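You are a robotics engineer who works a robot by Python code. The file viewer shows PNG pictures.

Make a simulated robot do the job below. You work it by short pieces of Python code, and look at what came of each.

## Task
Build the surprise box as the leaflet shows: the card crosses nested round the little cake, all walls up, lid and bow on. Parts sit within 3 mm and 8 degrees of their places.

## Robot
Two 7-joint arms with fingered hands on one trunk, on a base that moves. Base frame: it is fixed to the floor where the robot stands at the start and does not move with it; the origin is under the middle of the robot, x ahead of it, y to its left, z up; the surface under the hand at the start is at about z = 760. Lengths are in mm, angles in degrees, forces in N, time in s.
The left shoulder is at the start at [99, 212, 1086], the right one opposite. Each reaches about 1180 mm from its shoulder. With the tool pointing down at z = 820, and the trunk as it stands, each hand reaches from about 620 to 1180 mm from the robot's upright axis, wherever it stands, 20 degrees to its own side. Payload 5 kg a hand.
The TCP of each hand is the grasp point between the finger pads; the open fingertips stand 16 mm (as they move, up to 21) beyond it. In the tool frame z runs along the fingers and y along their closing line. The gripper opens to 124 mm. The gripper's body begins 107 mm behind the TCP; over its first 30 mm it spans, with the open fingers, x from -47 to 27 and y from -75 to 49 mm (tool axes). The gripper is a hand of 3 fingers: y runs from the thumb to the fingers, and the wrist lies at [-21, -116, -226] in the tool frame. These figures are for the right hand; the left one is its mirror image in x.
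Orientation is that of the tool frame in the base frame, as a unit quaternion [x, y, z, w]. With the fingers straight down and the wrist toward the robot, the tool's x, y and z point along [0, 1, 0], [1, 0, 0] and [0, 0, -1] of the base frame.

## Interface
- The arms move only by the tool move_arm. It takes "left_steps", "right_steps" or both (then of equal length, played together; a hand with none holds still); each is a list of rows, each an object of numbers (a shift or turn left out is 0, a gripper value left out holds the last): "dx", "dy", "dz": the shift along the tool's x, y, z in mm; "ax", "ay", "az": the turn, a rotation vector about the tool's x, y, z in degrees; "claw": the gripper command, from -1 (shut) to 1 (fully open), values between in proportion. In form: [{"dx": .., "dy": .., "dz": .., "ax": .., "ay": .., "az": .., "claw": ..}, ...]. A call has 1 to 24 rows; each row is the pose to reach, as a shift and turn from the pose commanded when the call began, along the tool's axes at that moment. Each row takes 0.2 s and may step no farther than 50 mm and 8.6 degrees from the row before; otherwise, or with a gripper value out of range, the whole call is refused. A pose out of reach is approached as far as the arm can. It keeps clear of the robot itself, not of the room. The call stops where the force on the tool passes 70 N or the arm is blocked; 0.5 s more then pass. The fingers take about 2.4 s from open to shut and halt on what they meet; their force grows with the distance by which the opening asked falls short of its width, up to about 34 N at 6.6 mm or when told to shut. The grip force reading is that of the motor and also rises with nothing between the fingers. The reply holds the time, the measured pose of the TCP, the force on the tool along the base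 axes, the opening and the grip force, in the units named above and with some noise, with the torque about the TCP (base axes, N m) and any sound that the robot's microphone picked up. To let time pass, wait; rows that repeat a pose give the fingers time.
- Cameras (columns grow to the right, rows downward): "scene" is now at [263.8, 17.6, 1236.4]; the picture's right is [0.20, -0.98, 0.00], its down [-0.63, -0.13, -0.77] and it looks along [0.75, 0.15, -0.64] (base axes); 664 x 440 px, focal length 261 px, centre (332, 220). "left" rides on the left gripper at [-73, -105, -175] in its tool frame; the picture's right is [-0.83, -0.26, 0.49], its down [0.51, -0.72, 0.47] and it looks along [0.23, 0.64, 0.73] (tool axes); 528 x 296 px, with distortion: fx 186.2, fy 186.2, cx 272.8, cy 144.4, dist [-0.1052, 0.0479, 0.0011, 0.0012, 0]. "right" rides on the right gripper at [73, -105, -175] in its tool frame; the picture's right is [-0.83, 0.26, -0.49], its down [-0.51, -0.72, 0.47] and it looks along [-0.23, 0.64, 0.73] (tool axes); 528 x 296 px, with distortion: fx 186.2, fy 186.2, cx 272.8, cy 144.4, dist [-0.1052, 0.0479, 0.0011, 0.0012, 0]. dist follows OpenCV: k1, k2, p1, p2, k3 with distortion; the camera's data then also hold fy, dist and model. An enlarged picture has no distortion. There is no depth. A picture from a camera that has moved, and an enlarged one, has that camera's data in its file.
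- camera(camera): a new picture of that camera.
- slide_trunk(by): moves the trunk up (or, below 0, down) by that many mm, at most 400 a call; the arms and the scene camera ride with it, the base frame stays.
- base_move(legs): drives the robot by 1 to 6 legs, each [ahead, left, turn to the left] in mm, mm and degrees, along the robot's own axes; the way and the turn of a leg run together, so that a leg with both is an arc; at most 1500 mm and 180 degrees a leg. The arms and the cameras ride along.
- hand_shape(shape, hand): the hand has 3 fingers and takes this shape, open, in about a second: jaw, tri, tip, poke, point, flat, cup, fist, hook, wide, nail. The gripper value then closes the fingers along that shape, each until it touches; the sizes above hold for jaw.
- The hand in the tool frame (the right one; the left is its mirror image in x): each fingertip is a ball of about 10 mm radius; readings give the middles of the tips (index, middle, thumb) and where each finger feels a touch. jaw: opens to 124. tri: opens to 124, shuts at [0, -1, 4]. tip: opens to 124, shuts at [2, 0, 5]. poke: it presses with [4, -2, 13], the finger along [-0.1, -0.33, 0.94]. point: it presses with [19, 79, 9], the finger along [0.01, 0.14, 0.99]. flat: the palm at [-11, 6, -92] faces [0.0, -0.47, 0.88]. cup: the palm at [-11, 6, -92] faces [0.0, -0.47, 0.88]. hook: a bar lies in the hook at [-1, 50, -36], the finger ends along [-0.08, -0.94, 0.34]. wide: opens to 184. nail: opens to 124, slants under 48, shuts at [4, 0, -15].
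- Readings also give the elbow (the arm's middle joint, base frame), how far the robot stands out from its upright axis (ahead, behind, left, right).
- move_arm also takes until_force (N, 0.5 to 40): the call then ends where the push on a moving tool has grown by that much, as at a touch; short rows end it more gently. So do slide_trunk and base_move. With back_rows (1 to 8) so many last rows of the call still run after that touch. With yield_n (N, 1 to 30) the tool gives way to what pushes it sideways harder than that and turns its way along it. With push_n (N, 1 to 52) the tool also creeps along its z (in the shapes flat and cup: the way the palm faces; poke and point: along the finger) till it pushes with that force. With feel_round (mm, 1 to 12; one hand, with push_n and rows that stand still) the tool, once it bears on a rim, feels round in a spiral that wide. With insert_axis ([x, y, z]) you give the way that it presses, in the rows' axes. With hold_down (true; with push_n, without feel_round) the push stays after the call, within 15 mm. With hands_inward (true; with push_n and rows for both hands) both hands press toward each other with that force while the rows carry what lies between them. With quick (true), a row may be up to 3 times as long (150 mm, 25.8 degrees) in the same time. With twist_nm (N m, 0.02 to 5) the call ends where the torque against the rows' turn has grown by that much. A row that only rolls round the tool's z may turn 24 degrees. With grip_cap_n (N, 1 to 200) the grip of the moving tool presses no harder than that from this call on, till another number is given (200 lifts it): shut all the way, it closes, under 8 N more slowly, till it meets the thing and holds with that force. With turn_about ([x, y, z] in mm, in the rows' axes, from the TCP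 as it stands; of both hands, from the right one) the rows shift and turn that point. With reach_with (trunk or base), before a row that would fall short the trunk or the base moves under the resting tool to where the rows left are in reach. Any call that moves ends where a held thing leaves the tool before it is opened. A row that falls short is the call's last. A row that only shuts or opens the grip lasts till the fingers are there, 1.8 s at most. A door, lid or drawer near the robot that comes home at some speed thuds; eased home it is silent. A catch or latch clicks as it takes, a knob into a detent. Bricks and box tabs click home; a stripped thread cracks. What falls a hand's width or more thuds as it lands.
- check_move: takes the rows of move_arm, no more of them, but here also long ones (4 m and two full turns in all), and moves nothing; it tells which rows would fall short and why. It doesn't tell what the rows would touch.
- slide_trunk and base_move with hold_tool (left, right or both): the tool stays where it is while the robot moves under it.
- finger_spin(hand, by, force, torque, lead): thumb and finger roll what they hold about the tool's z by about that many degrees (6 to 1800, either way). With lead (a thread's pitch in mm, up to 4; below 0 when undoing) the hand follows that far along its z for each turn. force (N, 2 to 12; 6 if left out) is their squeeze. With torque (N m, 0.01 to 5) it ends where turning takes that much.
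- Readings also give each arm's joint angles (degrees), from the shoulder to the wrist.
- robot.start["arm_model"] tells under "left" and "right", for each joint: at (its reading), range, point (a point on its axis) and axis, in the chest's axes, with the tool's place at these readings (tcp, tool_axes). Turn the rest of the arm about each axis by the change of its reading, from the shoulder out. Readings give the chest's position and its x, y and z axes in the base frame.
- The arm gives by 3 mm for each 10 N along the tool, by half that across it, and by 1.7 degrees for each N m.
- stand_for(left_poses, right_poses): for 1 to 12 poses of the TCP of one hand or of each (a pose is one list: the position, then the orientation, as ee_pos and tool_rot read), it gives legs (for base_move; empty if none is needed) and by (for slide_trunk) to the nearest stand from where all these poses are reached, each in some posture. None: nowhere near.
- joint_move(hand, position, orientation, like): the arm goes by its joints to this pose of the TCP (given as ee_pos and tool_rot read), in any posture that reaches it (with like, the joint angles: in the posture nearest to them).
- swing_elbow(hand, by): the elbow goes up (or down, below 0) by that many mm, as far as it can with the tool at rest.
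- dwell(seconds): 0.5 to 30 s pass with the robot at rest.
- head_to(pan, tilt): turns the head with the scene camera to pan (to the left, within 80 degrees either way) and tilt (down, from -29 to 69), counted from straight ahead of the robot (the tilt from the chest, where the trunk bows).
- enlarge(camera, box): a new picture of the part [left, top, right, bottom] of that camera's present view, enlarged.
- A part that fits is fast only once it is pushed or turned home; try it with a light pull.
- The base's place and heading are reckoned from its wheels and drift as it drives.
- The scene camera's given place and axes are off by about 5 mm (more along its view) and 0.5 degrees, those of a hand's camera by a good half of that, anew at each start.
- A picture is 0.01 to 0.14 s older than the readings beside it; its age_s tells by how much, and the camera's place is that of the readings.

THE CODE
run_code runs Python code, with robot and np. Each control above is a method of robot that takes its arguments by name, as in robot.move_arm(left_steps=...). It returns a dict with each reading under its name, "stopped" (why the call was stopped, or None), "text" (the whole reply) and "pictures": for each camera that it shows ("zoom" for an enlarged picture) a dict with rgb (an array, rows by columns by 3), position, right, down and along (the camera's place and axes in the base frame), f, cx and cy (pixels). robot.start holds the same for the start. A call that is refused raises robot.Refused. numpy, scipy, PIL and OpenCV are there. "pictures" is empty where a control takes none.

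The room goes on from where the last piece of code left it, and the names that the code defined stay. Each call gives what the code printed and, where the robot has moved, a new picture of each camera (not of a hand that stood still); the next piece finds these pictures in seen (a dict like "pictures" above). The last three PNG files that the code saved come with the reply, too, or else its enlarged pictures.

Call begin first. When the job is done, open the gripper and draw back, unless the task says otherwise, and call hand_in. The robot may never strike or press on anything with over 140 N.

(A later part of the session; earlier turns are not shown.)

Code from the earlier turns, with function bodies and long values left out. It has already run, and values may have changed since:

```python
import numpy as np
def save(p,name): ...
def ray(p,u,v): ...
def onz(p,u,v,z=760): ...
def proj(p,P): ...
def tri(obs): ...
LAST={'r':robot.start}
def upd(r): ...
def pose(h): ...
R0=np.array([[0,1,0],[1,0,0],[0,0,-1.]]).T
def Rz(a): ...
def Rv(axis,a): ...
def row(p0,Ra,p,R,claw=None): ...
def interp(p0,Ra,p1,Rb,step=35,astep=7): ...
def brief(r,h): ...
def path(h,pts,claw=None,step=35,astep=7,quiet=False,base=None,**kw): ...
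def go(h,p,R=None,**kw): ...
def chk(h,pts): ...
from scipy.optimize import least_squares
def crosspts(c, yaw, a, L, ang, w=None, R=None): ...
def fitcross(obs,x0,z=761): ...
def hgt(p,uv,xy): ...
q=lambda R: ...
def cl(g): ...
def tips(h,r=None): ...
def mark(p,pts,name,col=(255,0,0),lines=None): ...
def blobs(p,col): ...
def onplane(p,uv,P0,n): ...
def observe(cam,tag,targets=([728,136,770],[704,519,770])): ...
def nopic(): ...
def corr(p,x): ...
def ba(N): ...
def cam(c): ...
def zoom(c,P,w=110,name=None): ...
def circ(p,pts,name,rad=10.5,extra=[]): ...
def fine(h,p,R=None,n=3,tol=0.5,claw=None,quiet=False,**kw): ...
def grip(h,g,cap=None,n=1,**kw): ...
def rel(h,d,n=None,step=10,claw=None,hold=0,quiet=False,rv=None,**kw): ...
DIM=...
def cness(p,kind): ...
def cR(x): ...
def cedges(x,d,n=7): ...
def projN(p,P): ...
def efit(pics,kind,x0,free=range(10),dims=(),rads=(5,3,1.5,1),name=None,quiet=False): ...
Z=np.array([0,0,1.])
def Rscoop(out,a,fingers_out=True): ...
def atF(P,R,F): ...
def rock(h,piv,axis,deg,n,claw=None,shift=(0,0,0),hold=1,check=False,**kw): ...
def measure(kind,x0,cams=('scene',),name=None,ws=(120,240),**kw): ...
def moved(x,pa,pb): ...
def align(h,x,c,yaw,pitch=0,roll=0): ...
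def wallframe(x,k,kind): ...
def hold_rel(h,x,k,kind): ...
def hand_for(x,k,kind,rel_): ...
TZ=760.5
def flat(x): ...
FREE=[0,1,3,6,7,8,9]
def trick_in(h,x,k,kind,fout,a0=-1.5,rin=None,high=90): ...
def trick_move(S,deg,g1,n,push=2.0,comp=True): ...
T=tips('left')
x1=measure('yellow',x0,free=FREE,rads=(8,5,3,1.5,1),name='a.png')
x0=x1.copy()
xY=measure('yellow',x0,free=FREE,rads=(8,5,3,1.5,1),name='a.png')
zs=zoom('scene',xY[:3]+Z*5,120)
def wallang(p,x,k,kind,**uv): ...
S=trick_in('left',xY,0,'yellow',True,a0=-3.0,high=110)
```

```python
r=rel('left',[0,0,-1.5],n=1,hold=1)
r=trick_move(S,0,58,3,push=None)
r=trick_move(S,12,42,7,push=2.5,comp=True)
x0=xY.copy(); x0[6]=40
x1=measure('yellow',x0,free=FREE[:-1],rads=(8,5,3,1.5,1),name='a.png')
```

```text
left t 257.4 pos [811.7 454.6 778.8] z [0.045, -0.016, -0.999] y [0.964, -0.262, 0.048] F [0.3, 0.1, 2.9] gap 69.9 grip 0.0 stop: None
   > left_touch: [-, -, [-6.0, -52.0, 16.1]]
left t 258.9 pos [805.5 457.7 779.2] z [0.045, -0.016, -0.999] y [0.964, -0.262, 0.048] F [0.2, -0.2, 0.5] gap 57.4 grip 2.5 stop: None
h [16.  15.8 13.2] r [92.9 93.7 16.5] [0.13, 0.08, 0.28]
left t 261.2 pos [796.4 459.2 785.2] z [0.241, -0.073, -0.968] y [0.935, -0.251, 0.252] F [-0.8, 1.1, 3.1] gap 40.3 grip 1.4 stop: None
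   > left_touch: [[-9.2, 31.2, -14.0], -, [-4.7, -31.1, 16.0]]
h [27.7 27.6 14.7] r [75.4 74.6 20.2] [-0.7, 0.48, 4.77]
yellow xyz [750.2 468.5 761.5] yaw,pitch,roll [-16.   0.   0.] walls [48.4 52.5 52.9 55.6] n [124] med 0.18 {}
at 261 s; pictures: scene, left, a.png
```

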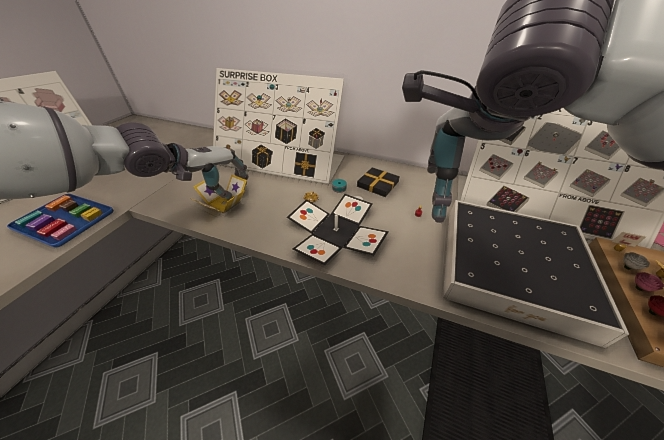

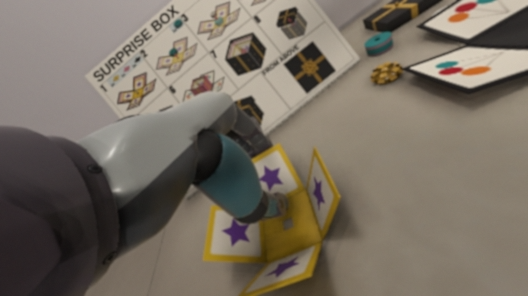

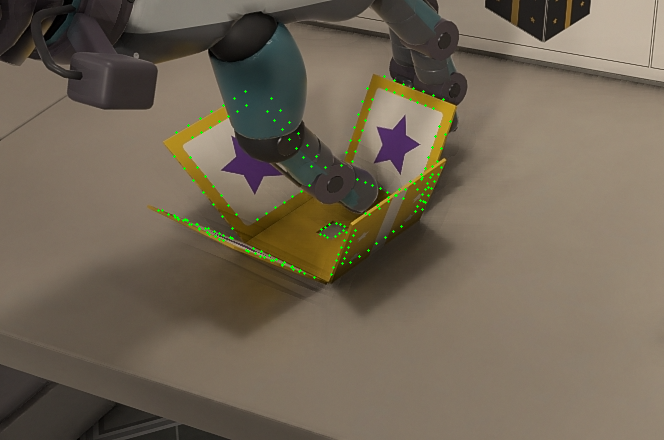

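```python
r=trick_move(S,3,37,2,push=2.5,comp=True)
r=rel('left',[0,0,6],n=2); r=grip('left',64,cap=200)
r=rel('left',Z*85,step=12)
x0=x1.copy(); x0[6]=52; x0[9]=58
xY=measure('yellow',x0,('scene','left'),free=FREE,rads=(5,3,1.5,1),name='a.png')
```

```text
left t 262.3 pos [793.9 459.4 784.5] z [0.289, -0.083, -0.954] y [0.92, -0.252, 0.301] F [0.6, -0.1, 3.3] gap 35.8 grip 1.4 stop: None
   > left_touch: [[-10.1, 29.6, -18.0], -, [-6.7, -28.8, 15.5]]
h [27.4 27.1 13.3] r [70.7 70.4 18.1] [-0.69, -0.06, 3.31]
left t 263.3 pos [795.1 459.8 787.7] z [0.292, -0.083, -0.953] y [0.919, -0.252, 0.304] F [0.3, 0.3, 0.0] gap 39.7 grip 0.1 stop: stopped in row 2 (left hand): the held thing left the tool; the commanded pose is now the measured one
left t 264.6 pos [795.9 457.8 791.3] z [0.291, -0.082, -0.953] y [0.919, -0.253, 0.302] F [1.3, -0.4, 7.1] gap 65.2 grip 0.0 stop: None
   > left_touch: [-, -, [-5.0, -50.2, 16.2]]
left t 266.7 pos [795.2 460.1 873.6] z [0.292, -0.083, -0.953] y [0.919, -0.252, 0.304] F [-0.4, 0.1, 0.0] gap 64.9 grip 0.1 stop: None
yellow xyz [748.9 467.8 761.5] yaw,pitch,roll [-13.9   0.    0. ] walls [65.5 54.5 54.9 56.4] n [38, 51] med 0.28 {}
at 267 s; pictures: scene, left, a.png
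```

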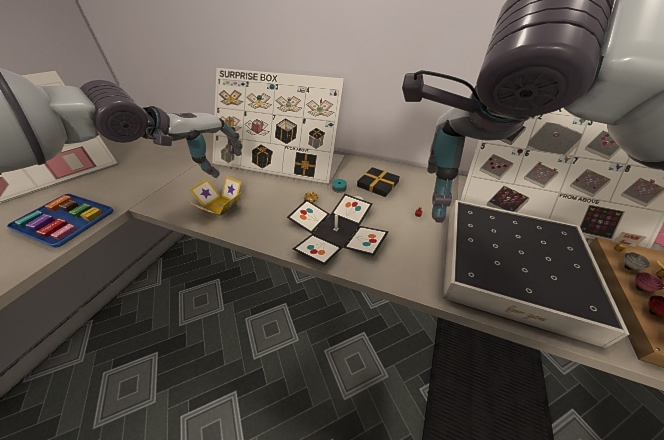

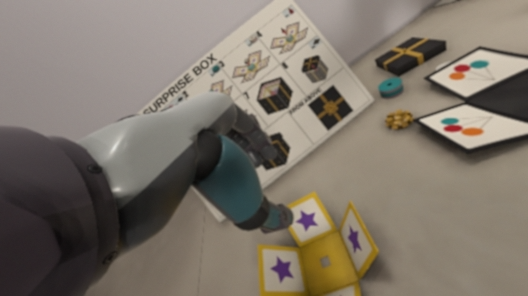

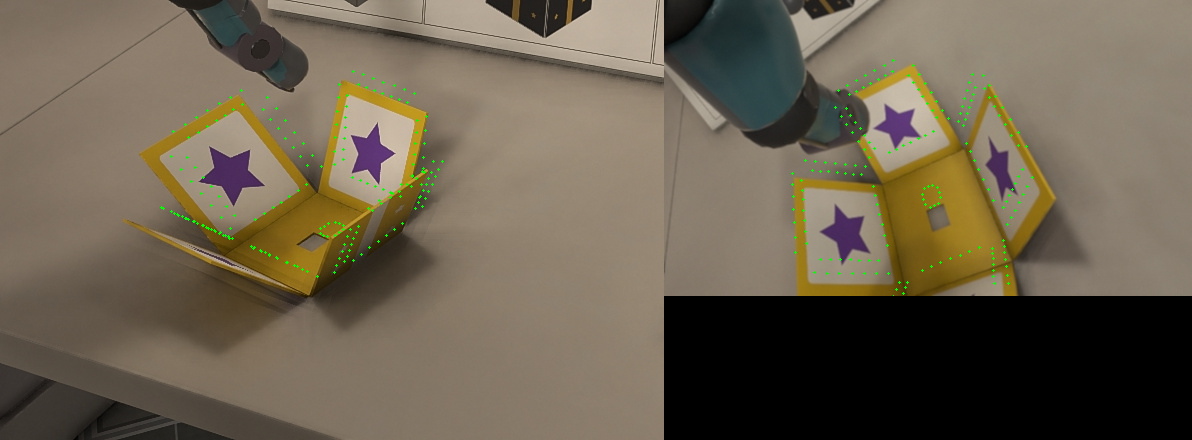

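```python
xY=measure('yellow',[737,471,761.5,-16,0,0,53,53,53,58],('scene','left'),free=FREE,rads=(5,3,1.5,1),name='a.png')
def pinch_pose(x,k,kind,depth=15):
    o,W=wallframe(np.array(x,float),k,kind); out=Rz(x[3]+90*k)@np.array([1,0,0.]); R=Rscoop(out,90-x[6+k])
    return o+W[:,0]*(DIM[kind]['L']-depth)-R[:,2]*4.5,R
p1,R1=pinch_pose(xY,1,'yellow')
chk('left',[(p1-R1[:,2]*50+Z*30,R1),(p1,R1),(p1+[35,230,30],R1)]);
```

```text
yellow xyz [737.1 470.8 761.5] yaw,pitch,roll [-15.   0.   0.] walls [56.5 53.8 52.4 56.5] n [147, 146] med 0.31 {}
every row is in reach
left fingertips at the last pose, as now bent (base frame): [[803.0, 787.0, 804.0], [780.0, 792.0, 804.0], [777.0, 723.0, 855.0]]
at 267 s; pictures: scene, a.png
```

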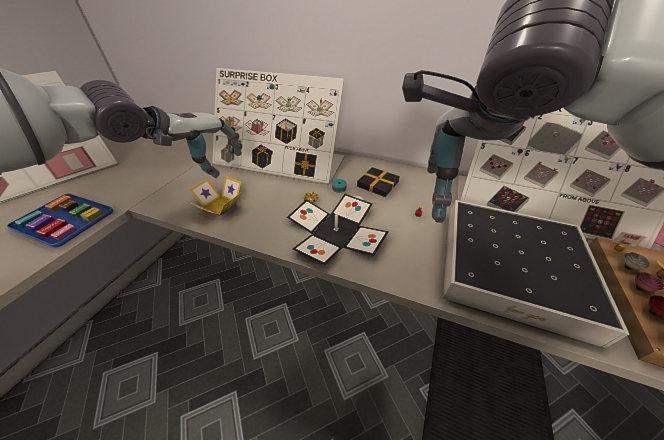

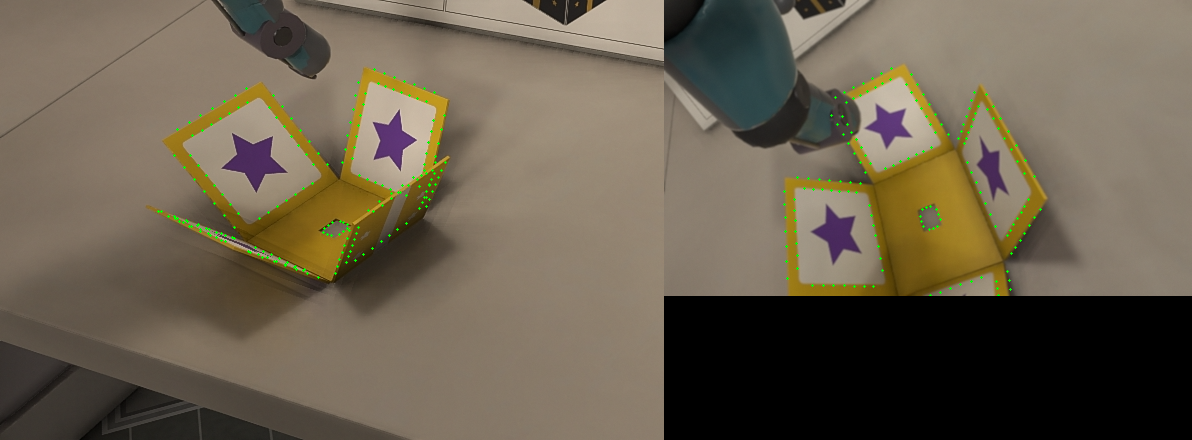

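```python
def pick_wall(h,x,k,kind,depth=15,cap=8,zs=880):
    p1,R1=pinch_pose(x,k,kind,depth); pre=p1-R1[:,2]*45
    path(h,[([pre[0],pre[1],max(zs,pre[2])],R1)],claw=cl(26),grip_cap_n=200,quiet=True)
    fine(h,pre,R1,n=1,quiet=True); go(h,p1,R1,step=8,quiet=True); fine(h,p1,R1,n=1)
    return grip(h,0,cap=cap,n=3)
r=pick_wall('left',xY,1,'yellow')
r=rel('left',Z*20,step=5)
x0=xY.copy(); x0[2]+=18; x1=measure('yellow',x0,('scene','left'),rads=(8,5,3,1.5,1))
r=rel('left',[22,195,0],step=20,hold=1)
r=rel('left',-Z*20,step=4,hold=1)
r=grip('left',30,cap=200)
p,R=pose('left'); r=rel('left',-R[:,2]*45,step=10)
x0=xY.copy(); x0[:2]+=[22,195]
xY=measure('yellow',x0,('scene','left'),free=FREE,rads=(8,5,3,1.5,1),name='a.png',ws=(90,240))
```

```text
left t 273.3 pos [750.7 529.8 804. ] z [-0.151, -0.571, -0.807] y [0.207, 0.78, -0.591] F [-0.8, 0.3, 0.3] gap 25.5 grip 0.1 stop: None
left t 275.5 pos [750.8 529.7 803.9] z [-0.154, -0.571, -0.807] y [0.209, 0.779, -0.591] F [-0.3, -0.4, 0.1] gap 0.0 grip 7.5 stop: None
   > left_touch: [[-9.0, -0.7, 5.6], [15.7, -0.4, 5.4], [-1.0, -1.7, 3.1]]
left t 276.8 pos [752.2 531.4 823.1] z [-0.154, -0.571, -0.807] y [0.209, 0.779, -0.591] F [0.3, 0.2, -1.0] gap 0.0 grip 8.3 stop: None
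   > left_touch: [[-9.7, -0.4, 4.6], [15.9, 0.9, 5.1], [-0.5, -1.7, 3.3]]
yellow xyz [738.7 471.  779.7] yaw,pitch,roll [-15.6  -1.4   1.7] walls [55.6 52.2 53.  56.6] n [149, 182] med 0.24 {}
left t 279.4 pos [774.8 725.5 822.8] z [-0.147, -0.571, -0.807] y [0.213, 0.779, -0.59] F [0.0, -0.1, 0.1] gap 0.0 grip 8.5 stop: None
   > left_touch: [[-9.2, -0.3, 5.2], [15.3, 0.0, 3.8], [0.3, -1.6, 3.6]]
left t 280.8 pos [773.6 727.8 803.6] z [-0.147, -0.571, -0.808] y [0.213, 0.779, -0.589] F [-0.4, -0.1, -0.9] gap 0.0 grip 7.9 stop: None
   > left_touch: [[-9.2, 0.0, 5.1], [16.7, 0.2, 3.9], [0.8, -2.2, 3.7]]
left t 282.4 pos [773.6 727.4 803.7] z [-0.149, -0.571, -0.807] y [0.212, 0.779, -0.59] F [-0.2, 0.2, 0.4] gap 28.4 grip 0.0 stop: None
left t 283.8 pos [778.3 752.3 839.3] z [-0.147, -0.571, -0.808] y [0.213, 0.779, -0.589] F [0.3, -0.2, 0.1] gap 28.5 grip 0.1 stop: None
yellow xyz [758.6 664.8 761.5] yaw,pitch,roll [-15.9   0.    0. ] walls [55.5 52.3 52.3 58.8] n [114, 188] med 0.53 {}
at 284 s; pictures: scene, left, a.png
```

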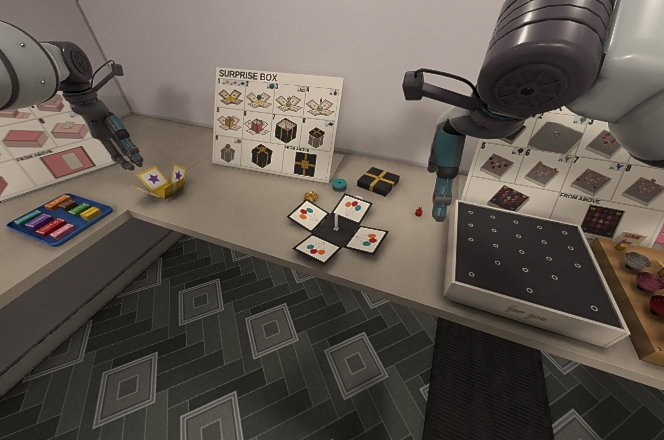

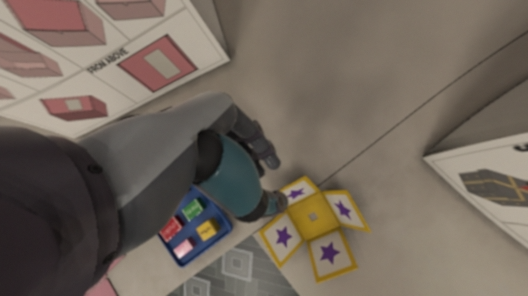

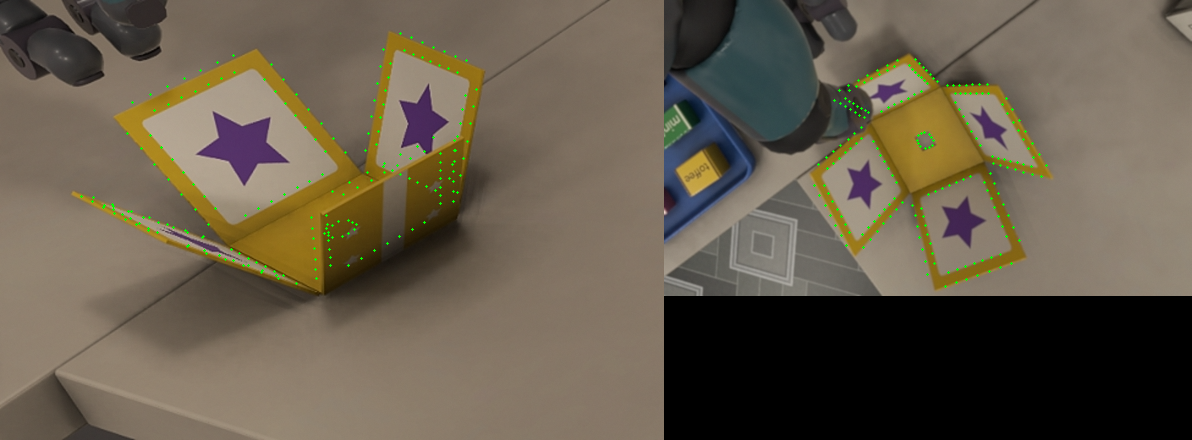

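```python
p,R=pose('left')
r=path('left',[(p+Z*80,R),([650,520,1000],Rscoop(Rz(45)@np.array([1,0,0.]),15)),([560,400,1030],R0)],claw=cl(40))
print(r['left_elbow'])
r=path('right',[([660,-70,1020],R0),([620,-130,1070],R0)],claw=cl(60)); print(r['right_elbow'],r['stands out'])
upd(robot.head_to(pan=-25,tilt=45))
r=upd(robot.base_move(legs=[[150,-60,0]])); print(r['stopped'],r['robot x, y, heading'],r['right_elbow'],r['right_ee_pos'],r['stands out'])
```

```text
left t 287.9 pos [ 563.3  400.7 1030.4] z [-0.001, 0.001, -1.0] y [1.0, -0.003, -0.001] F [0.1, 0.3, -0.3] gap 38.0 grip 0.0 stop: None
[135.9, 690.5, 1096.4]
right t 289.4 pos [ 618.  -129.8 1067.8] z [-0.0, 0.003, -1.0] y [1.0, 0.001, 0.0] F [0.4, -0.1, -0.7] gap 64.3 grip 0.0 stop: None
[405.1, -567.9, 1182.2] [703.0, 298.0, 771.0, 652.0]
None [149.0, -62.6, -0.0] [554.2, -623.2, 1181.9] [769.5, -186.6, 1068.1] [701.0, 298.0, 772.0, 650.0]
at 293 s; pictures: scene, right, left
```

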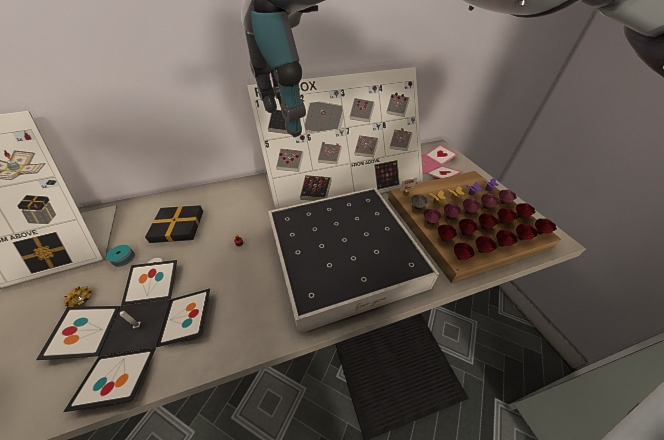

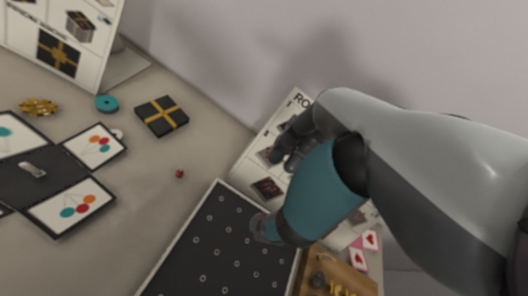

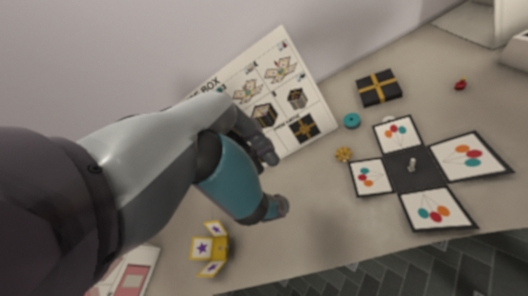

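```python
r=upd(robot.base_move(legs=[[70,-170,0]])); print(r['stopped'],r['robot x, y, heading'],r['right_elbow'],r['right_ee_pos'],r['stands out'])
upd(robot.head_to(pan=-35,tilt=42))
zs=zoom('scene',[920,-680,790],170,'a.png')
```

```text
None [217.8, -226.1, -0.2] [622.3, -796.7, 1180.4] [837.7, -357.7, 1068.5] [702.0, 298.0, 772.0, 650.0]
at 296 s; pictures: scene, right, left, a.png
```

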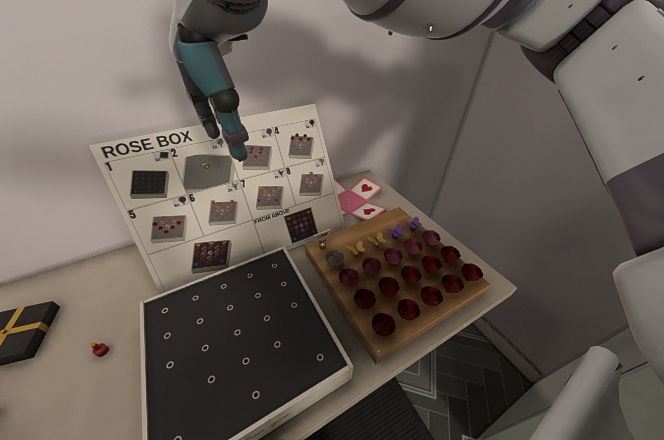

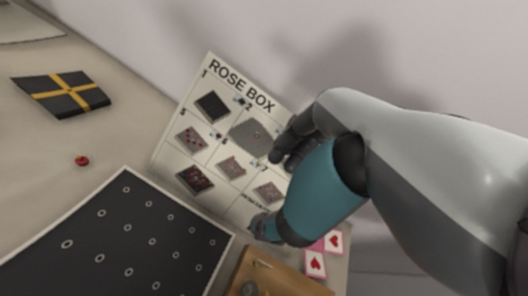

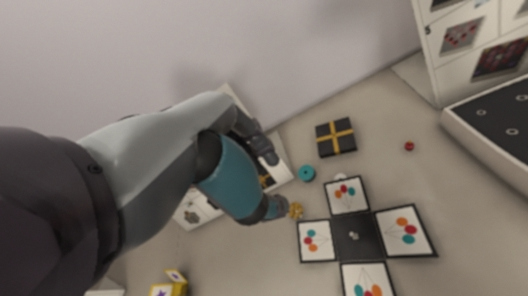

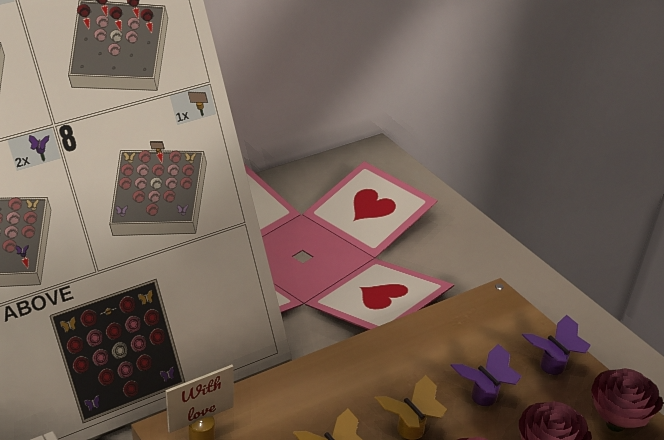

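```python
s=cam('scene')
op=dict(b0=(303,213),b3=(376,257),b2=(304,303),w3b=(364,162),w3a=(438,201),w2b=(455,287))
def f(x):
    P=crosspts(np.array([x[0],x[1],761.5]),x[2],x[3],x[4],[14]*4,x[3]-1)
    return np.concatenate([proj(zs,P[k])-uv for k,uv in op.items()])
sol=least_squares(f,[931,-663,8,75,71]); print(sol.x,np.abs(sol.fun).max())
xP=efit([zs],'pink',[sol.x[0],sol.x[1],761.5,sol.x[2],0,0,14,14,14,14],free=[0,1,3,8,9],dims=('a','L','w','m'),name='a.png')
B=onz(zs,290,358,760.5); print('leaf BR',B)
n=Rz(-5.7)@np.array([0,1,0.]); print('leaf TR',onplane(s,(316,103),B,n),onplane(zs,(203,0),B,n))
print('table corner',onz(zs,382,133),'table right edge',onz(zs,600,310),onz(s,516,290),'back',onz(zs,260,165))
for z in (785,795,805): print('tray',z,onz(zs,501,279,z),onz(zs,133,423,z),onz(s,490,283,z))
print('room corner',onz(s,432,215,0),ray(s,495,32))
```

```text
[ 926.2 -660.5    7.6   75.4   71.7] 2.250018137209736
pink xyz [ 926.9 -660.2  761.5] yaw,pitch,roll [8. 0. 0.] walls [14.  14.  13.9 13.9] n [130] med 0.11 {'a': 74.63, 'L': 72.87, 'w': 75.24, 'm': 6.27}
leaf BR [ 847.  -587.6  760.5]
leaf TR [ 988.4 -601.7 1026.7] [ 958.5 -598.7  962.2]
table corner [1024.1 -823.6  760. ] table right edge [ 761.5 -793.   760. ] [ 498.2 -760.6  760. ] back [1044.4 -708.   760. ]
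tray 785 [ 806.  -735.7  785. ] [ 836.6 -463.2  785. ] [ 534.8 -708.6  785. ]
tray 795 [ 798.5 -725.3  795. ] [ 828.3 -459.   795. ] [ 533.4 -698.8  795. ]
tray 805 [ 790.9 -714.9  805. ] [ 820.  -454.8  805. ] [ 532. -689.  805.]
room corner [ 1204.2 -1678.1     0. ] (array([ 472.2, -278.5, 1224.7]), array([ 0.5, -0.9, -0.1]))
at 296 s; pictures: a.png
```

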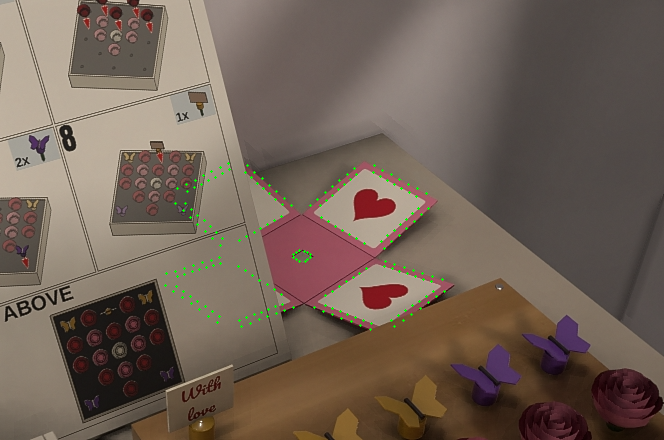

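```python
DIM['pink'].update(a=74.8,L=72.6,w=74.8,m=6.3,hole=10.8)
def can(h,p,R):
    t=robot.check_move(**{h+'_steps':[row(*pose(h),p,R)]})['text']; return t.split('\n')[0][:260] if 'every row' in t else t.replace('\n',' | ')[:420]
print(LAST['r']['right_joint angles'])
for nm,p,R in [('R0',[925,-690,800],R0),('R0 -20',[900,-770,790],Rz(-20)@R0),('yaw98',[937,-732,800],Rz(98)@R0),('yaw-90',[930,-830,800],Rz(-90)@R0),('pinch40',[900,-850,820],Rscoop([-0.1,-0.995,0],40)),('near20',[860,-770,820],Rscoop([-0.995,0.1,0],20,False))]:
    print(nm,can('right',p,R))
```

```text
[143.8, 52.2, -77.9, 129.3, 78.5, -94.7, 75.2]
R0 every row is in reach
R0 -20 every row is in reach
yaw98 every row is in reach
yaw-90 every row is in reach
pinch40 every row is in reach
near20 every row is in reach
at 296 s; pictures: scene
```

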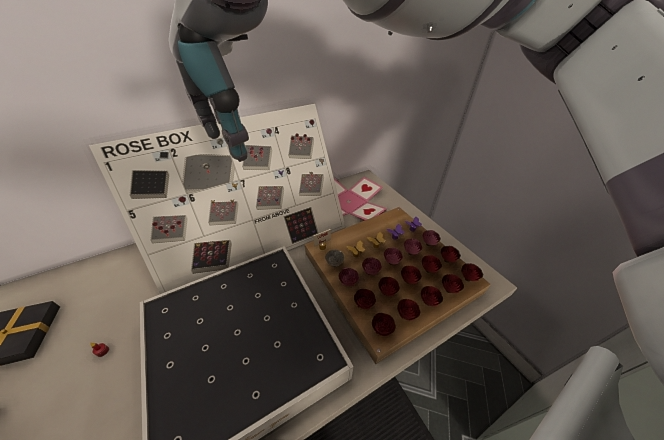

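```python
upd(robot.head_to(pan=0,tilt=69)); pa=cam('scene'); save(pa,'a.png')
upd(robot.head_to(pan=-70,tilt=55)); pb=cam('scene'); 
circ(pb,[],'b.png',extra=[np.array([302,-803,z]) for z in range(0,1300,100)])
upd(robot.head_to(pan=-35,tilt=42))
```

```text
at 301 s; pictures: scene, a.png, b.png
```

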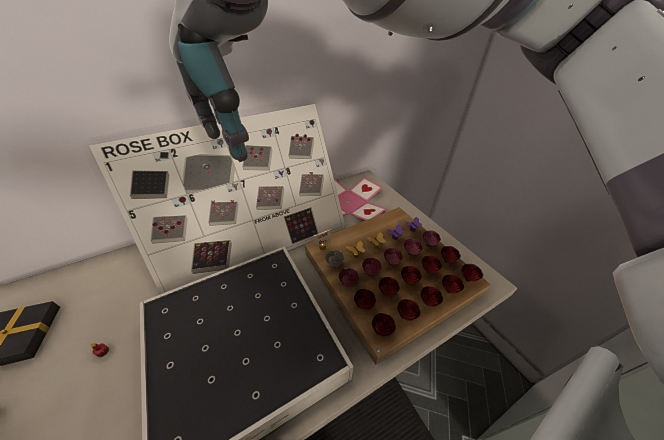

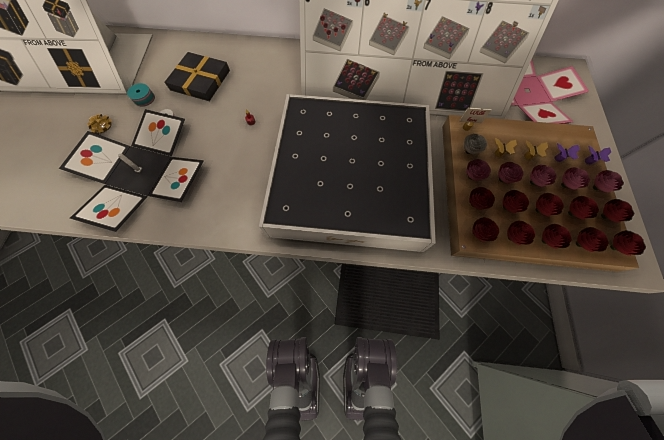

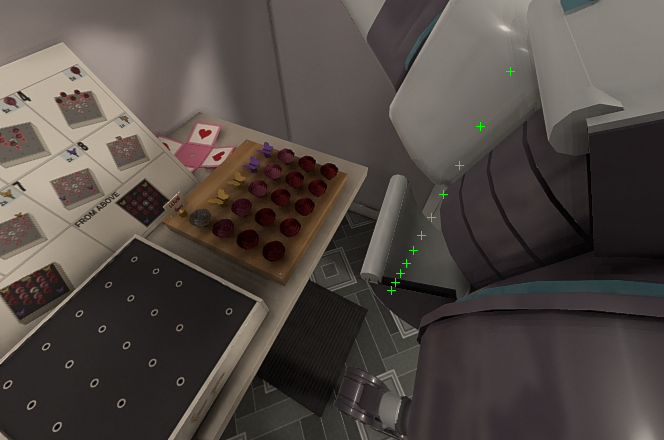

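```python
r=rel('right',[-70,0,0],step=25)
r=upd(robot.base_move(legs=[[60,0,0]])); print(r['stopped'],r['robot x, y, heading'])
def cabclear(r):
    x,y,hd=r['robot x, y, heading']; S_=np.array([x,y,0])+Rz(hd)@np.array([99,-212,1086.]); E=np.array(r['right_elbow'])
    pts=[S_+(E-S_)*t for t in np.linspace(0,1,20)]
    return min(np.hypot(max(p[0]-305,0),max(p[1]+800,0)) for p in pts)
for p in ([830,-470,1060],[840,-580,1040],[850,-690,1000],[880,-720,920]):
    r=go('right',p,R0,step=25); print(r['right_elbow'],round(cabclear(r)))
    if cabclear(r)<150: break
```

```text
right t 302.1 pos [ 770.2 -362.5 1066.2] z [0.003, -0.0, -1.0] y [1.0, -0.003, 0.003] F [-0.4, -0.2, 0.4] gap 59.2 grip 0.0 stop: None
None [278.1, -227.0, -0.1]
right t 305.2 pos [ 832.1 -468.9 1057.9] z [0.0, 0.0, -1.0] y [1.0, -0.003, 0.0] F [0.2, 0.5, -0.1] gap 59.2 grip 0.1 stop: None
[559.0, -879.6, 1143.7] 204
right t 306.7 pos [ 841.  -583.2 1041.5] z [-0.001, 0.001, -1.0] y [1.0, -0.003, -0.001] F [-0.7, 0.2, -0.3] gap 59.2 grip 0.1 stop: None
[452.1, -916.2, 1101.2] 128
at 307 s; pictures: scene, right, left
```

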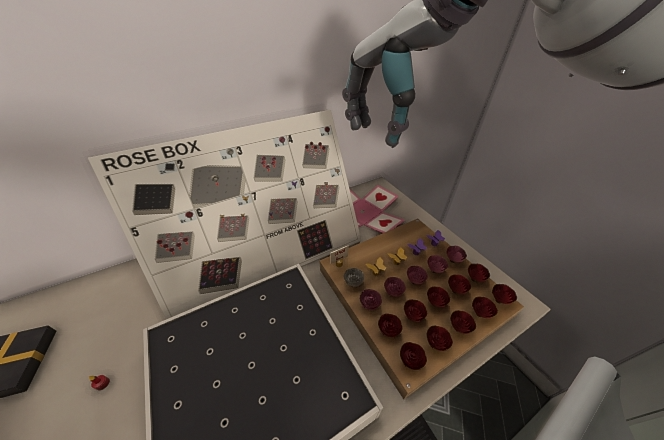

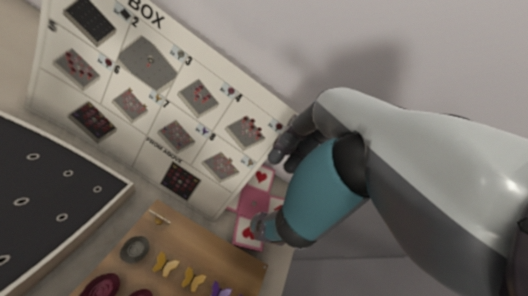

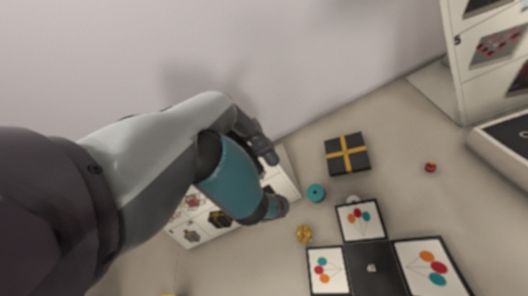

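```python
r=upd(robot.swing_elbow(hand='right',by=220)); print(r['stopped'],r['right_elbow'],round(cabclear(r)),r['right_joint angles'],r['right_ee_pos'])
if cabclear(r)>170:
  for p in ([860,-640,1020],[875,-700,980],[890,-715,900]):
    r=go('right',p,R0,step=25); print(r['right_elbow'],round(cabclear(r)))
    if cabclear(r)<150: break
```

```text
None [441.4, -913.1, 1119.3] 120 [157.7, 85.1, -93.0, 134.0, 83.8, -83.7, 48.8] [841.2, -583.9, 1043.8]
at 309 s; pictures: scene
```

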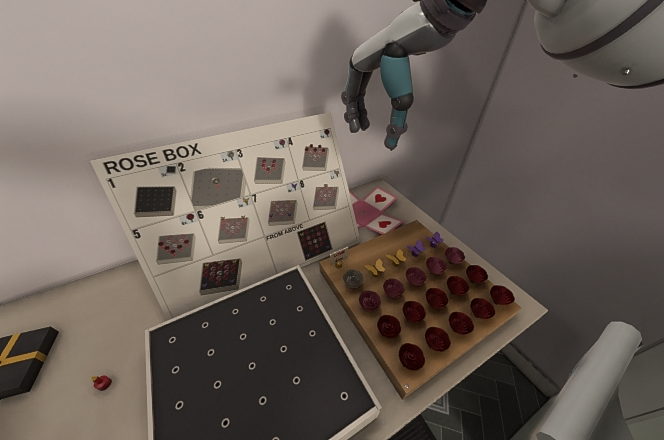

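```python
r=upd(robot.swing_elbow(hand='right',by=-150)); print(r['stopped'],r['right_elbow'],round(cabclear(r)),r['right_joint angles'],r['right_ee_pos'])
if cabclear(r)>150:
  for p,yw in (([865,-630,1020],10),([885,-680,990],25)):
    r=go('right',p,Rz(yw)@R0,step=25); print(r['right_elbow'],round(cabclear(r)),r['right_joint angles'])
    if cabclear(r)<150: break
```

```text
None [533.9, -877.6, 975.7] 189 [81.7, 67.2, -6.7, 134.1, 75.2, -106.8, 44.5] [840.2, -582.9, 1041.3]
right t 313.9 pos [ 864.1 -628.3 1019. ] z [-0.001, -0.004, -1.0] y [0.985, 0.17, -0.002] F [-0.6, -0.1, -0.1] gap 59.2 grip 0.1 stop: None
[475.5, -899.6, 984.7] 146 [68.0, 74.1, 1.0, 128.1, 79.7, -93.1, 28.6]
at 314 s; pictures: scene, right
```

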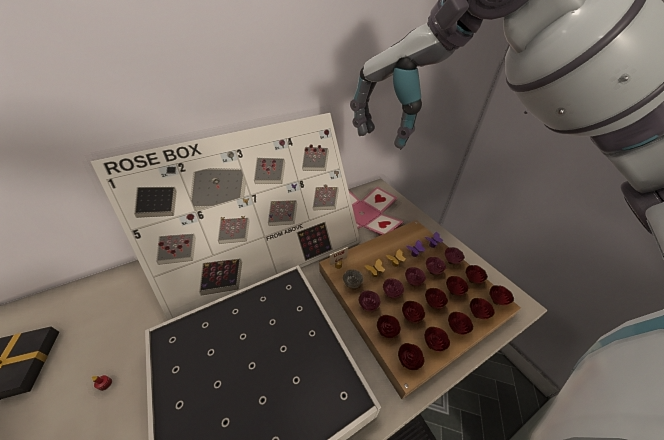

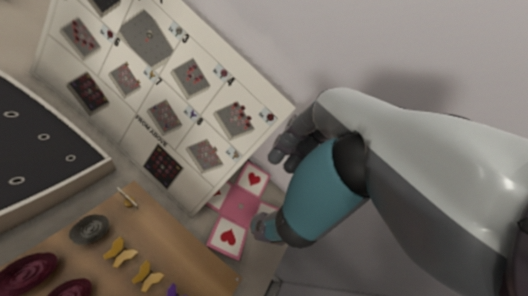

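```python
r=upd(robot.base_move(legs=[[0,110,0]],hold_tool='right')); print(r['stopped'],r['robot x, y, heading'],r['right_elbow'],round(cabclear(r)),r['right_ee_pos'])
for p,yw in (([885,-680,990],15),([900,-720,930],8)):
    r=go('right',p,Rz(yw)@R0,step=25); print(r['right_elbow'],round(cabclear(r)),r['right_joint angles'])
    if cabclear(r)<150: break
zr=zoom('right',[927,-640,770],260,'a.png')
```

```text
None [282.8, -116.7, -0.0] [448.1, -787.9, 947.0] 144 [865.4, -629.6, 1019.3]
right t 317.9 pos [ 885.1 -680.2  989. ] z [-0.002, 0.001, -1.0] y [0.966, 0.258, -0.001] F [0.7, -0.1, 0.3] gap 59.2 grip 0.1 stop: None
[445.7, -779.0, 928.3] 142 [48.7, 68.3, 24.4, 110.9, 80.0, -94.4, -0.4]
at 318 s; pictures: scene, right, left, a.png
```

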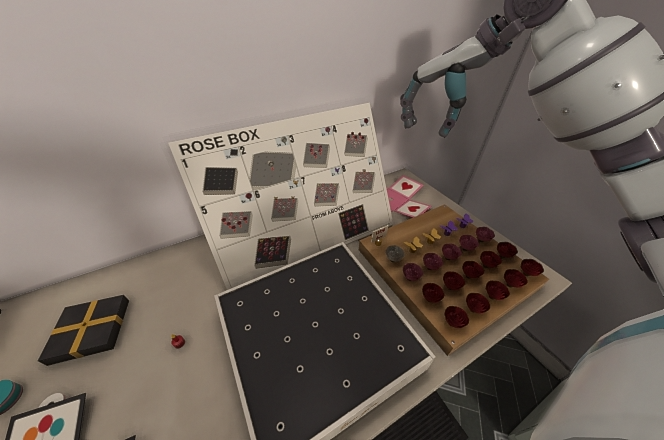

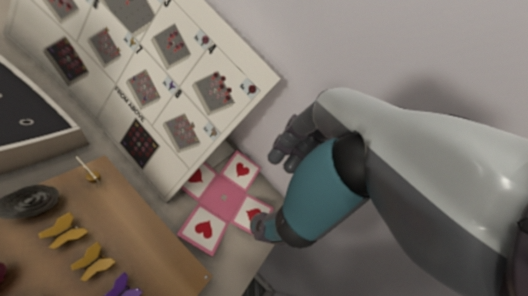

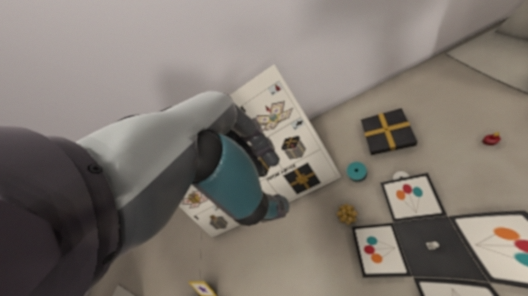

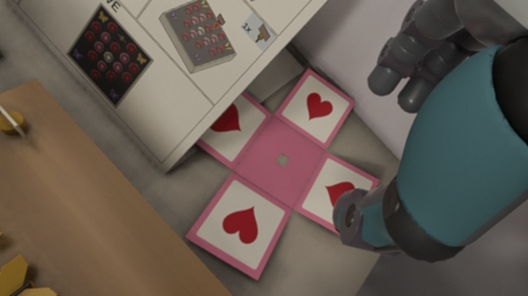

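```python
def st(r): print(r['stopped'],r['right_elbow'],round(cabclear(r)),r['right_joint angles'])
r=go('right',[905,-715,950],Rz(15)@R0,step=20); st(r)
if cabclear(r)>125:
    r=upd(robot.swing_elbow(hand='right',by=60)); st(r)
```

```text
right t 319.1 pos [ 904.5 -713.7  951.1] z [-0.001, -0.002, -1.0] y [0.967, 0.255, -0.002] F [0.2, -0.2, 0.3] gap 59.2 grip 0.0 stop: None
None [441.6, -771.9, 910.9] 139 [46.7, 66.4, 24.0, 106.2, 77.5, -91.6, -6.1]
None [405.6, -798.0, 970.6] 101 [34.6, 74.8, 27.8, 106.3, 84.2, -81.8, -4.4]
at 320 s; pictures: scene, right
```

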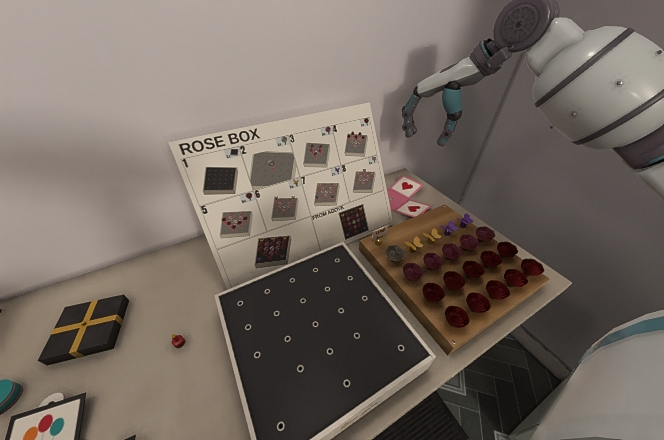

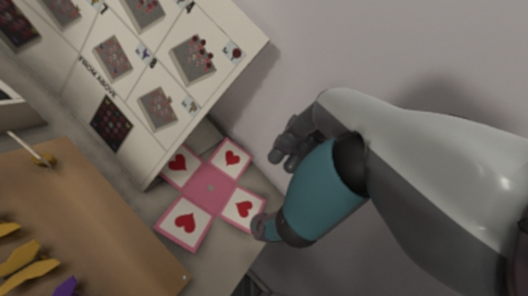

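```python
r=upd(robot.base_move(legs=[[0,100,0]],hold_tool='right')); print(r['robot x, y, heading'],r['right_ee_pos']); st(r)
r=go('right',[915,-705,900],Rz(8)@R0,step=15,claw=cl(24)); st(r)
upd(robot.head_to(pan=-45,tilt=38))
xP=measure('pink',xP,('right',),free=FREE,rads=(8,5,3,1.5,1),name='a.png',ws=(120,260))
```

```text
[281.8, -16.3, -0.1] [906.0, -713.0, 950.5]
None [407.9, -695.8, 976.1] 146 [35.7, 75.3, 29.2, 93.2, 86.6, -83.2, -17.3]
right t 324.3 pos [ 912.9 -704.1  902.2] z [-0.004, 0.001, -1.0] y [0.99, 0.14, -0.004] F [0.2, 1.3, 0.3] gap 25.4 grip 0.1 stop: None
None [404.0, -689.7, 944.1] 148 [32.8, 71.5, 29.1, 96.8, 79.3, -79.9, -9.7]
pink xyz [ 929.  -657.4  761.5] yaw,pitch,roll [8.2 0.  0. ] walls [14.9 16.  15.7 14.7] n [176] med 0.19 {}
at 325 s; pictures: scene, right, left, a.png
```

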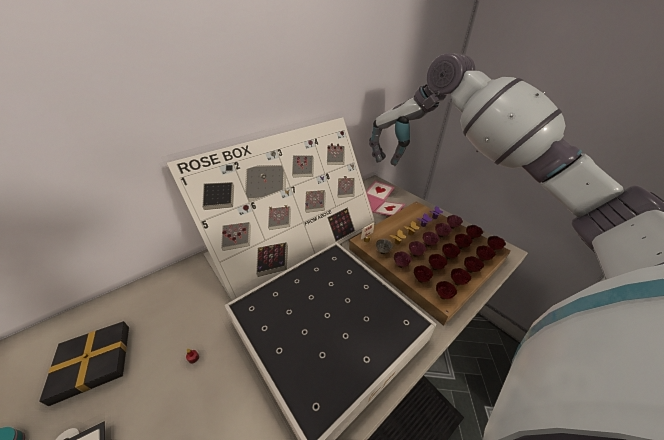

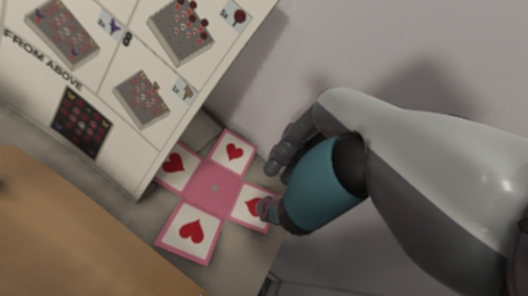

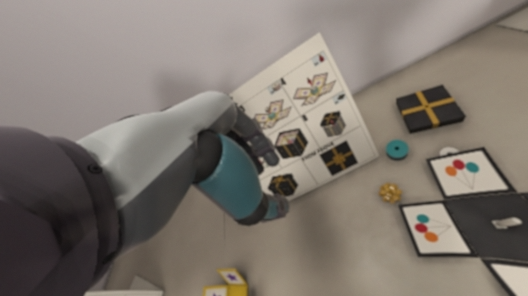

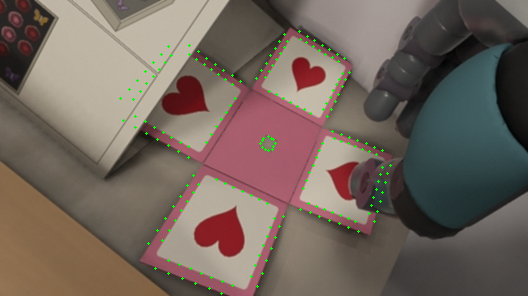

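```python
r=upd(robot.swing_elbow(hand='right',by=100)); st(r)
if cabclear(r)>115: r=upd(robot.swing_elbow(hand='right',by=130)); st(r)
RP=Rz(8.1)@R0; cp=np.array([928.5,-658,TZ]); up_=Rz(8.1)@np.array([0,1,0.])
P=cp-up_*6
if r['right_elbow'][2]>1100:
    r=go('right',P+Z*90,RP,step=15); st(r)
    r=go('right',P+Z*35,RP,step=15); st(r)
zoom('right',cp,260,'a.png');
```

```text
None [367.8, -706.4, 1037.9] 113 [-6.4, 81.7, 54.4, 96.9, 90.5, -65.4, -8.4]
at 328 s; pictures: scene, a.png
```

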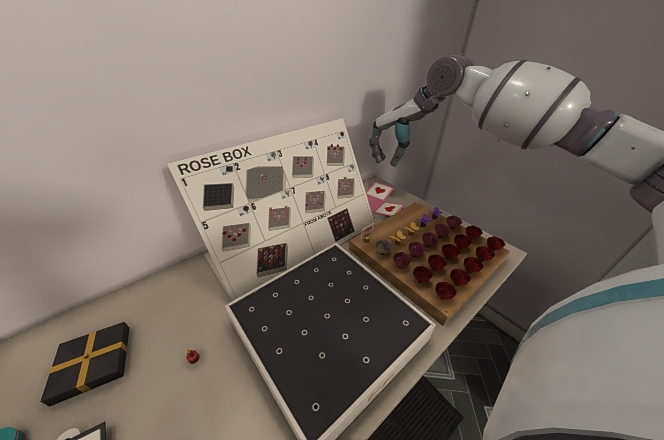

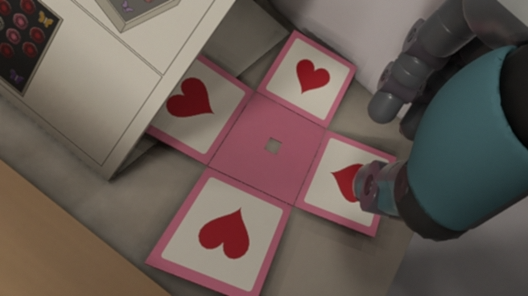

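```python
r=upd(robot.base_move(legs=[[0,55,0]],hold_tool='right')); print(r['robot x, y, heading'],r['right_ee_pos']); st(r)
r=upd(robot.swing_elbow(hand='right',by=170)); st(r)
if r['right_elbow'][2]>1100:
    r=go('right',P+Z*90,RP,step=15); st(r)
    xP=measure('pink',xP,('right',),free=FREE,rads=(8,5,3,1.5,1),ws=(120,300))
    cp=np.array([xP[0],xP[1],TZ]); P=cp-up_*6
    r=go('right',P+Z*35,RP,step=15); st(r)
zoom('right',cp,300,'a.png');
```

```text
[276.6, 36.7, -0.1] [911.1, -706.3, 902.1]
None [376.4, -653.5, 1045.5] 163 [-5.1, 82.8, 53.1, 88.9, 94.2, -65.6, -16.2]
None [366.9, -655.1, 1086.0] 158 [-47.1, 84.5, 88.5, 88.8, 99.5, -59.8, -17.0]
at 333 s; pictures: scene, left, a.png
```

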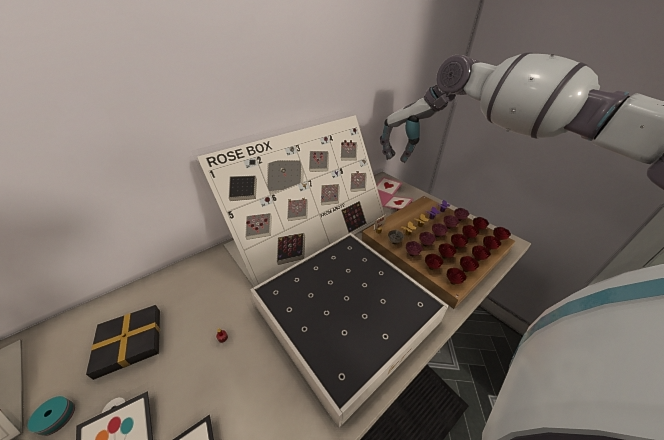

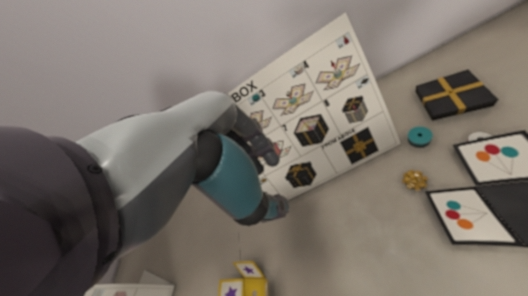

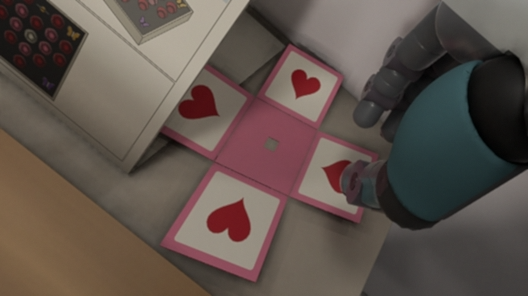

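```python
r=go('right',P+Z*95,RP,step=15); st(r)
xP=measure('pink',xP,('right',),free=FREE,rads=(8,5,3,1.5,1),ws=(120,300))
cp=np.array([xP[0],xP[1],TZ]); P=cp-up_*6
if r['right_elbow'][2]>1000:
    r=go('right',P+Z*35,RP,step=15); st(r)
zr=zoom('right',cp,330); circ(zr,tips('right'),'a.png')
```

```text
right t 334.4 pos [ 930.1 -663.8  855.7] z [-0.002, 0.001, -1.0] y [0.99, 0.138, -0.001] F [0.2, 0.3, -0.3] gap 21.9 grip 0.0 stop: None
None [382.4, -654.1, 1086.5] 165 [-48.7, 85.8, 83.7, 92.8, 96.7, -52.8, -11.7]
pink xyz [ 930.1 -657.3  761.5] yaw,pitch,roll [8.2 0.  0. ] walls [14.1 14.7 15.5 13. ] n [135] med 0.13 {}
right t 335.8 pos [ 932.6 -662.8  794.3] z [-0.002, 0.001, -1.0] y [0.99, 0.138, -0.001] F [-0.6, 0.5, -0.3] gap 21.9 grip 0.1 stop: None
None [381.3, -655.8, 1085.7] 163 [-50.4, 86.6, 77.9, 92.0, 97.4, -45.4, -13.0]
at 336 s; pictures: scene, right, a.png
```

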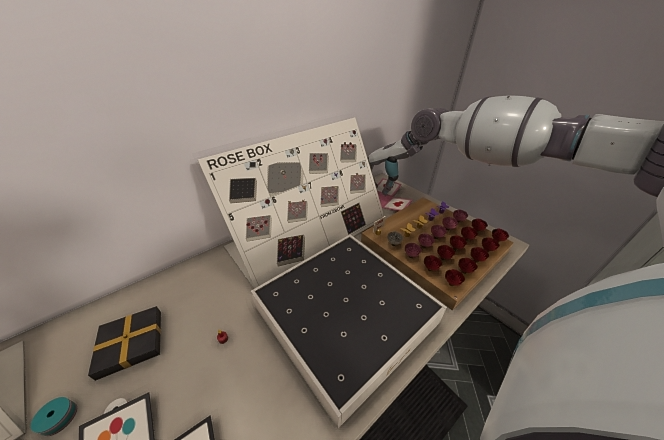

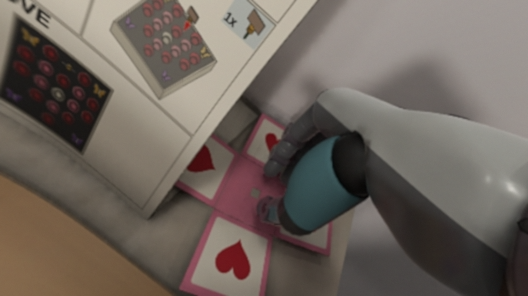

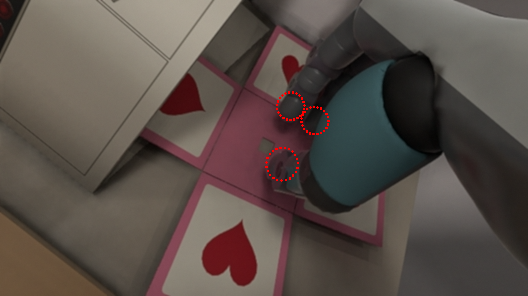

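```python
r=rel('right',[0,0,-24],step=2,until_force=2); print(tips('right')[:,2])
tu=Rz(-5.7)@np.array([0,1,0.]); tv=Rz(-5.7)@np.array([1,0,0.])
r=upd(robot.move_arm(right_steps=[dict()]*4,push_n=4)); brief(r,'right'); print(r.get('right_mean force'))
pa=pose('right')
r=rel('right',-tu*50,step=5,rv=[0,0,-9],push_n=4,hold=1); st(r)
x0=flat(moved(xP,pa,pose('right')))
xP1=measure('pink',x0,('right',),free=FREE,rads=(8,5,3,1.5,1),ws=(120,330),name='a.png'); print(x0[:4])
```

```text
right t 338.3 pos [ 929.4 -663.1  777.9] z [-0.002, 0.001, -1.0] y [0.99, 0.138, -0.001] F [-0.7, 0.1, 0.2] gap 21.8 grip 0.1 stop: stopped in row 10 (right hand): the force on the tool changed by as much as was asked; the commanded pose now lies on the row's line, as far along as the tool got
[773.  774.  773.9]
right t 339.6 pos [ 931.8 -663.5  778. ] z [0.003, 0.003, -1.0] y [0.991, 0.137, 0.003] F [-0.4, -0.6, 2.8] gap 26.0 grip 1.1 stop: None
   > right_touch: [[13.5, 22.6, 16.4], -, [4.6, -27.7, 16.3]]
[0.14, -0.15, 2.54]
right t 342.5 pos [ 926.9 -712.3  777.8] z [0.003, 0.003, -1.0] y [1.0, -0.011, 0.003] F [-0.7, 1.3, 4.8] gap 26.9 grip 0.1 stop: None
   > right_touch: [[14.3, 21.6, 16.2], -, [4.0, -26.7, 15.5]]
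None [380.7, -651.3, 1080.7] 167 [-49.6, 86.3, 74.9, 87.9, 95.1, -42.5, -7.8]
pink xyz [ 927.8 -704.2  761.5] yaw,pitch,roll [2.6 0.  0. ] walls [15.3  4.7 68.3 13. ] n [36] med 0.14 {}
[ 926.1 -705.9  761.5   -0.3]
at 343 s; pictures: scene, right, a.png
```

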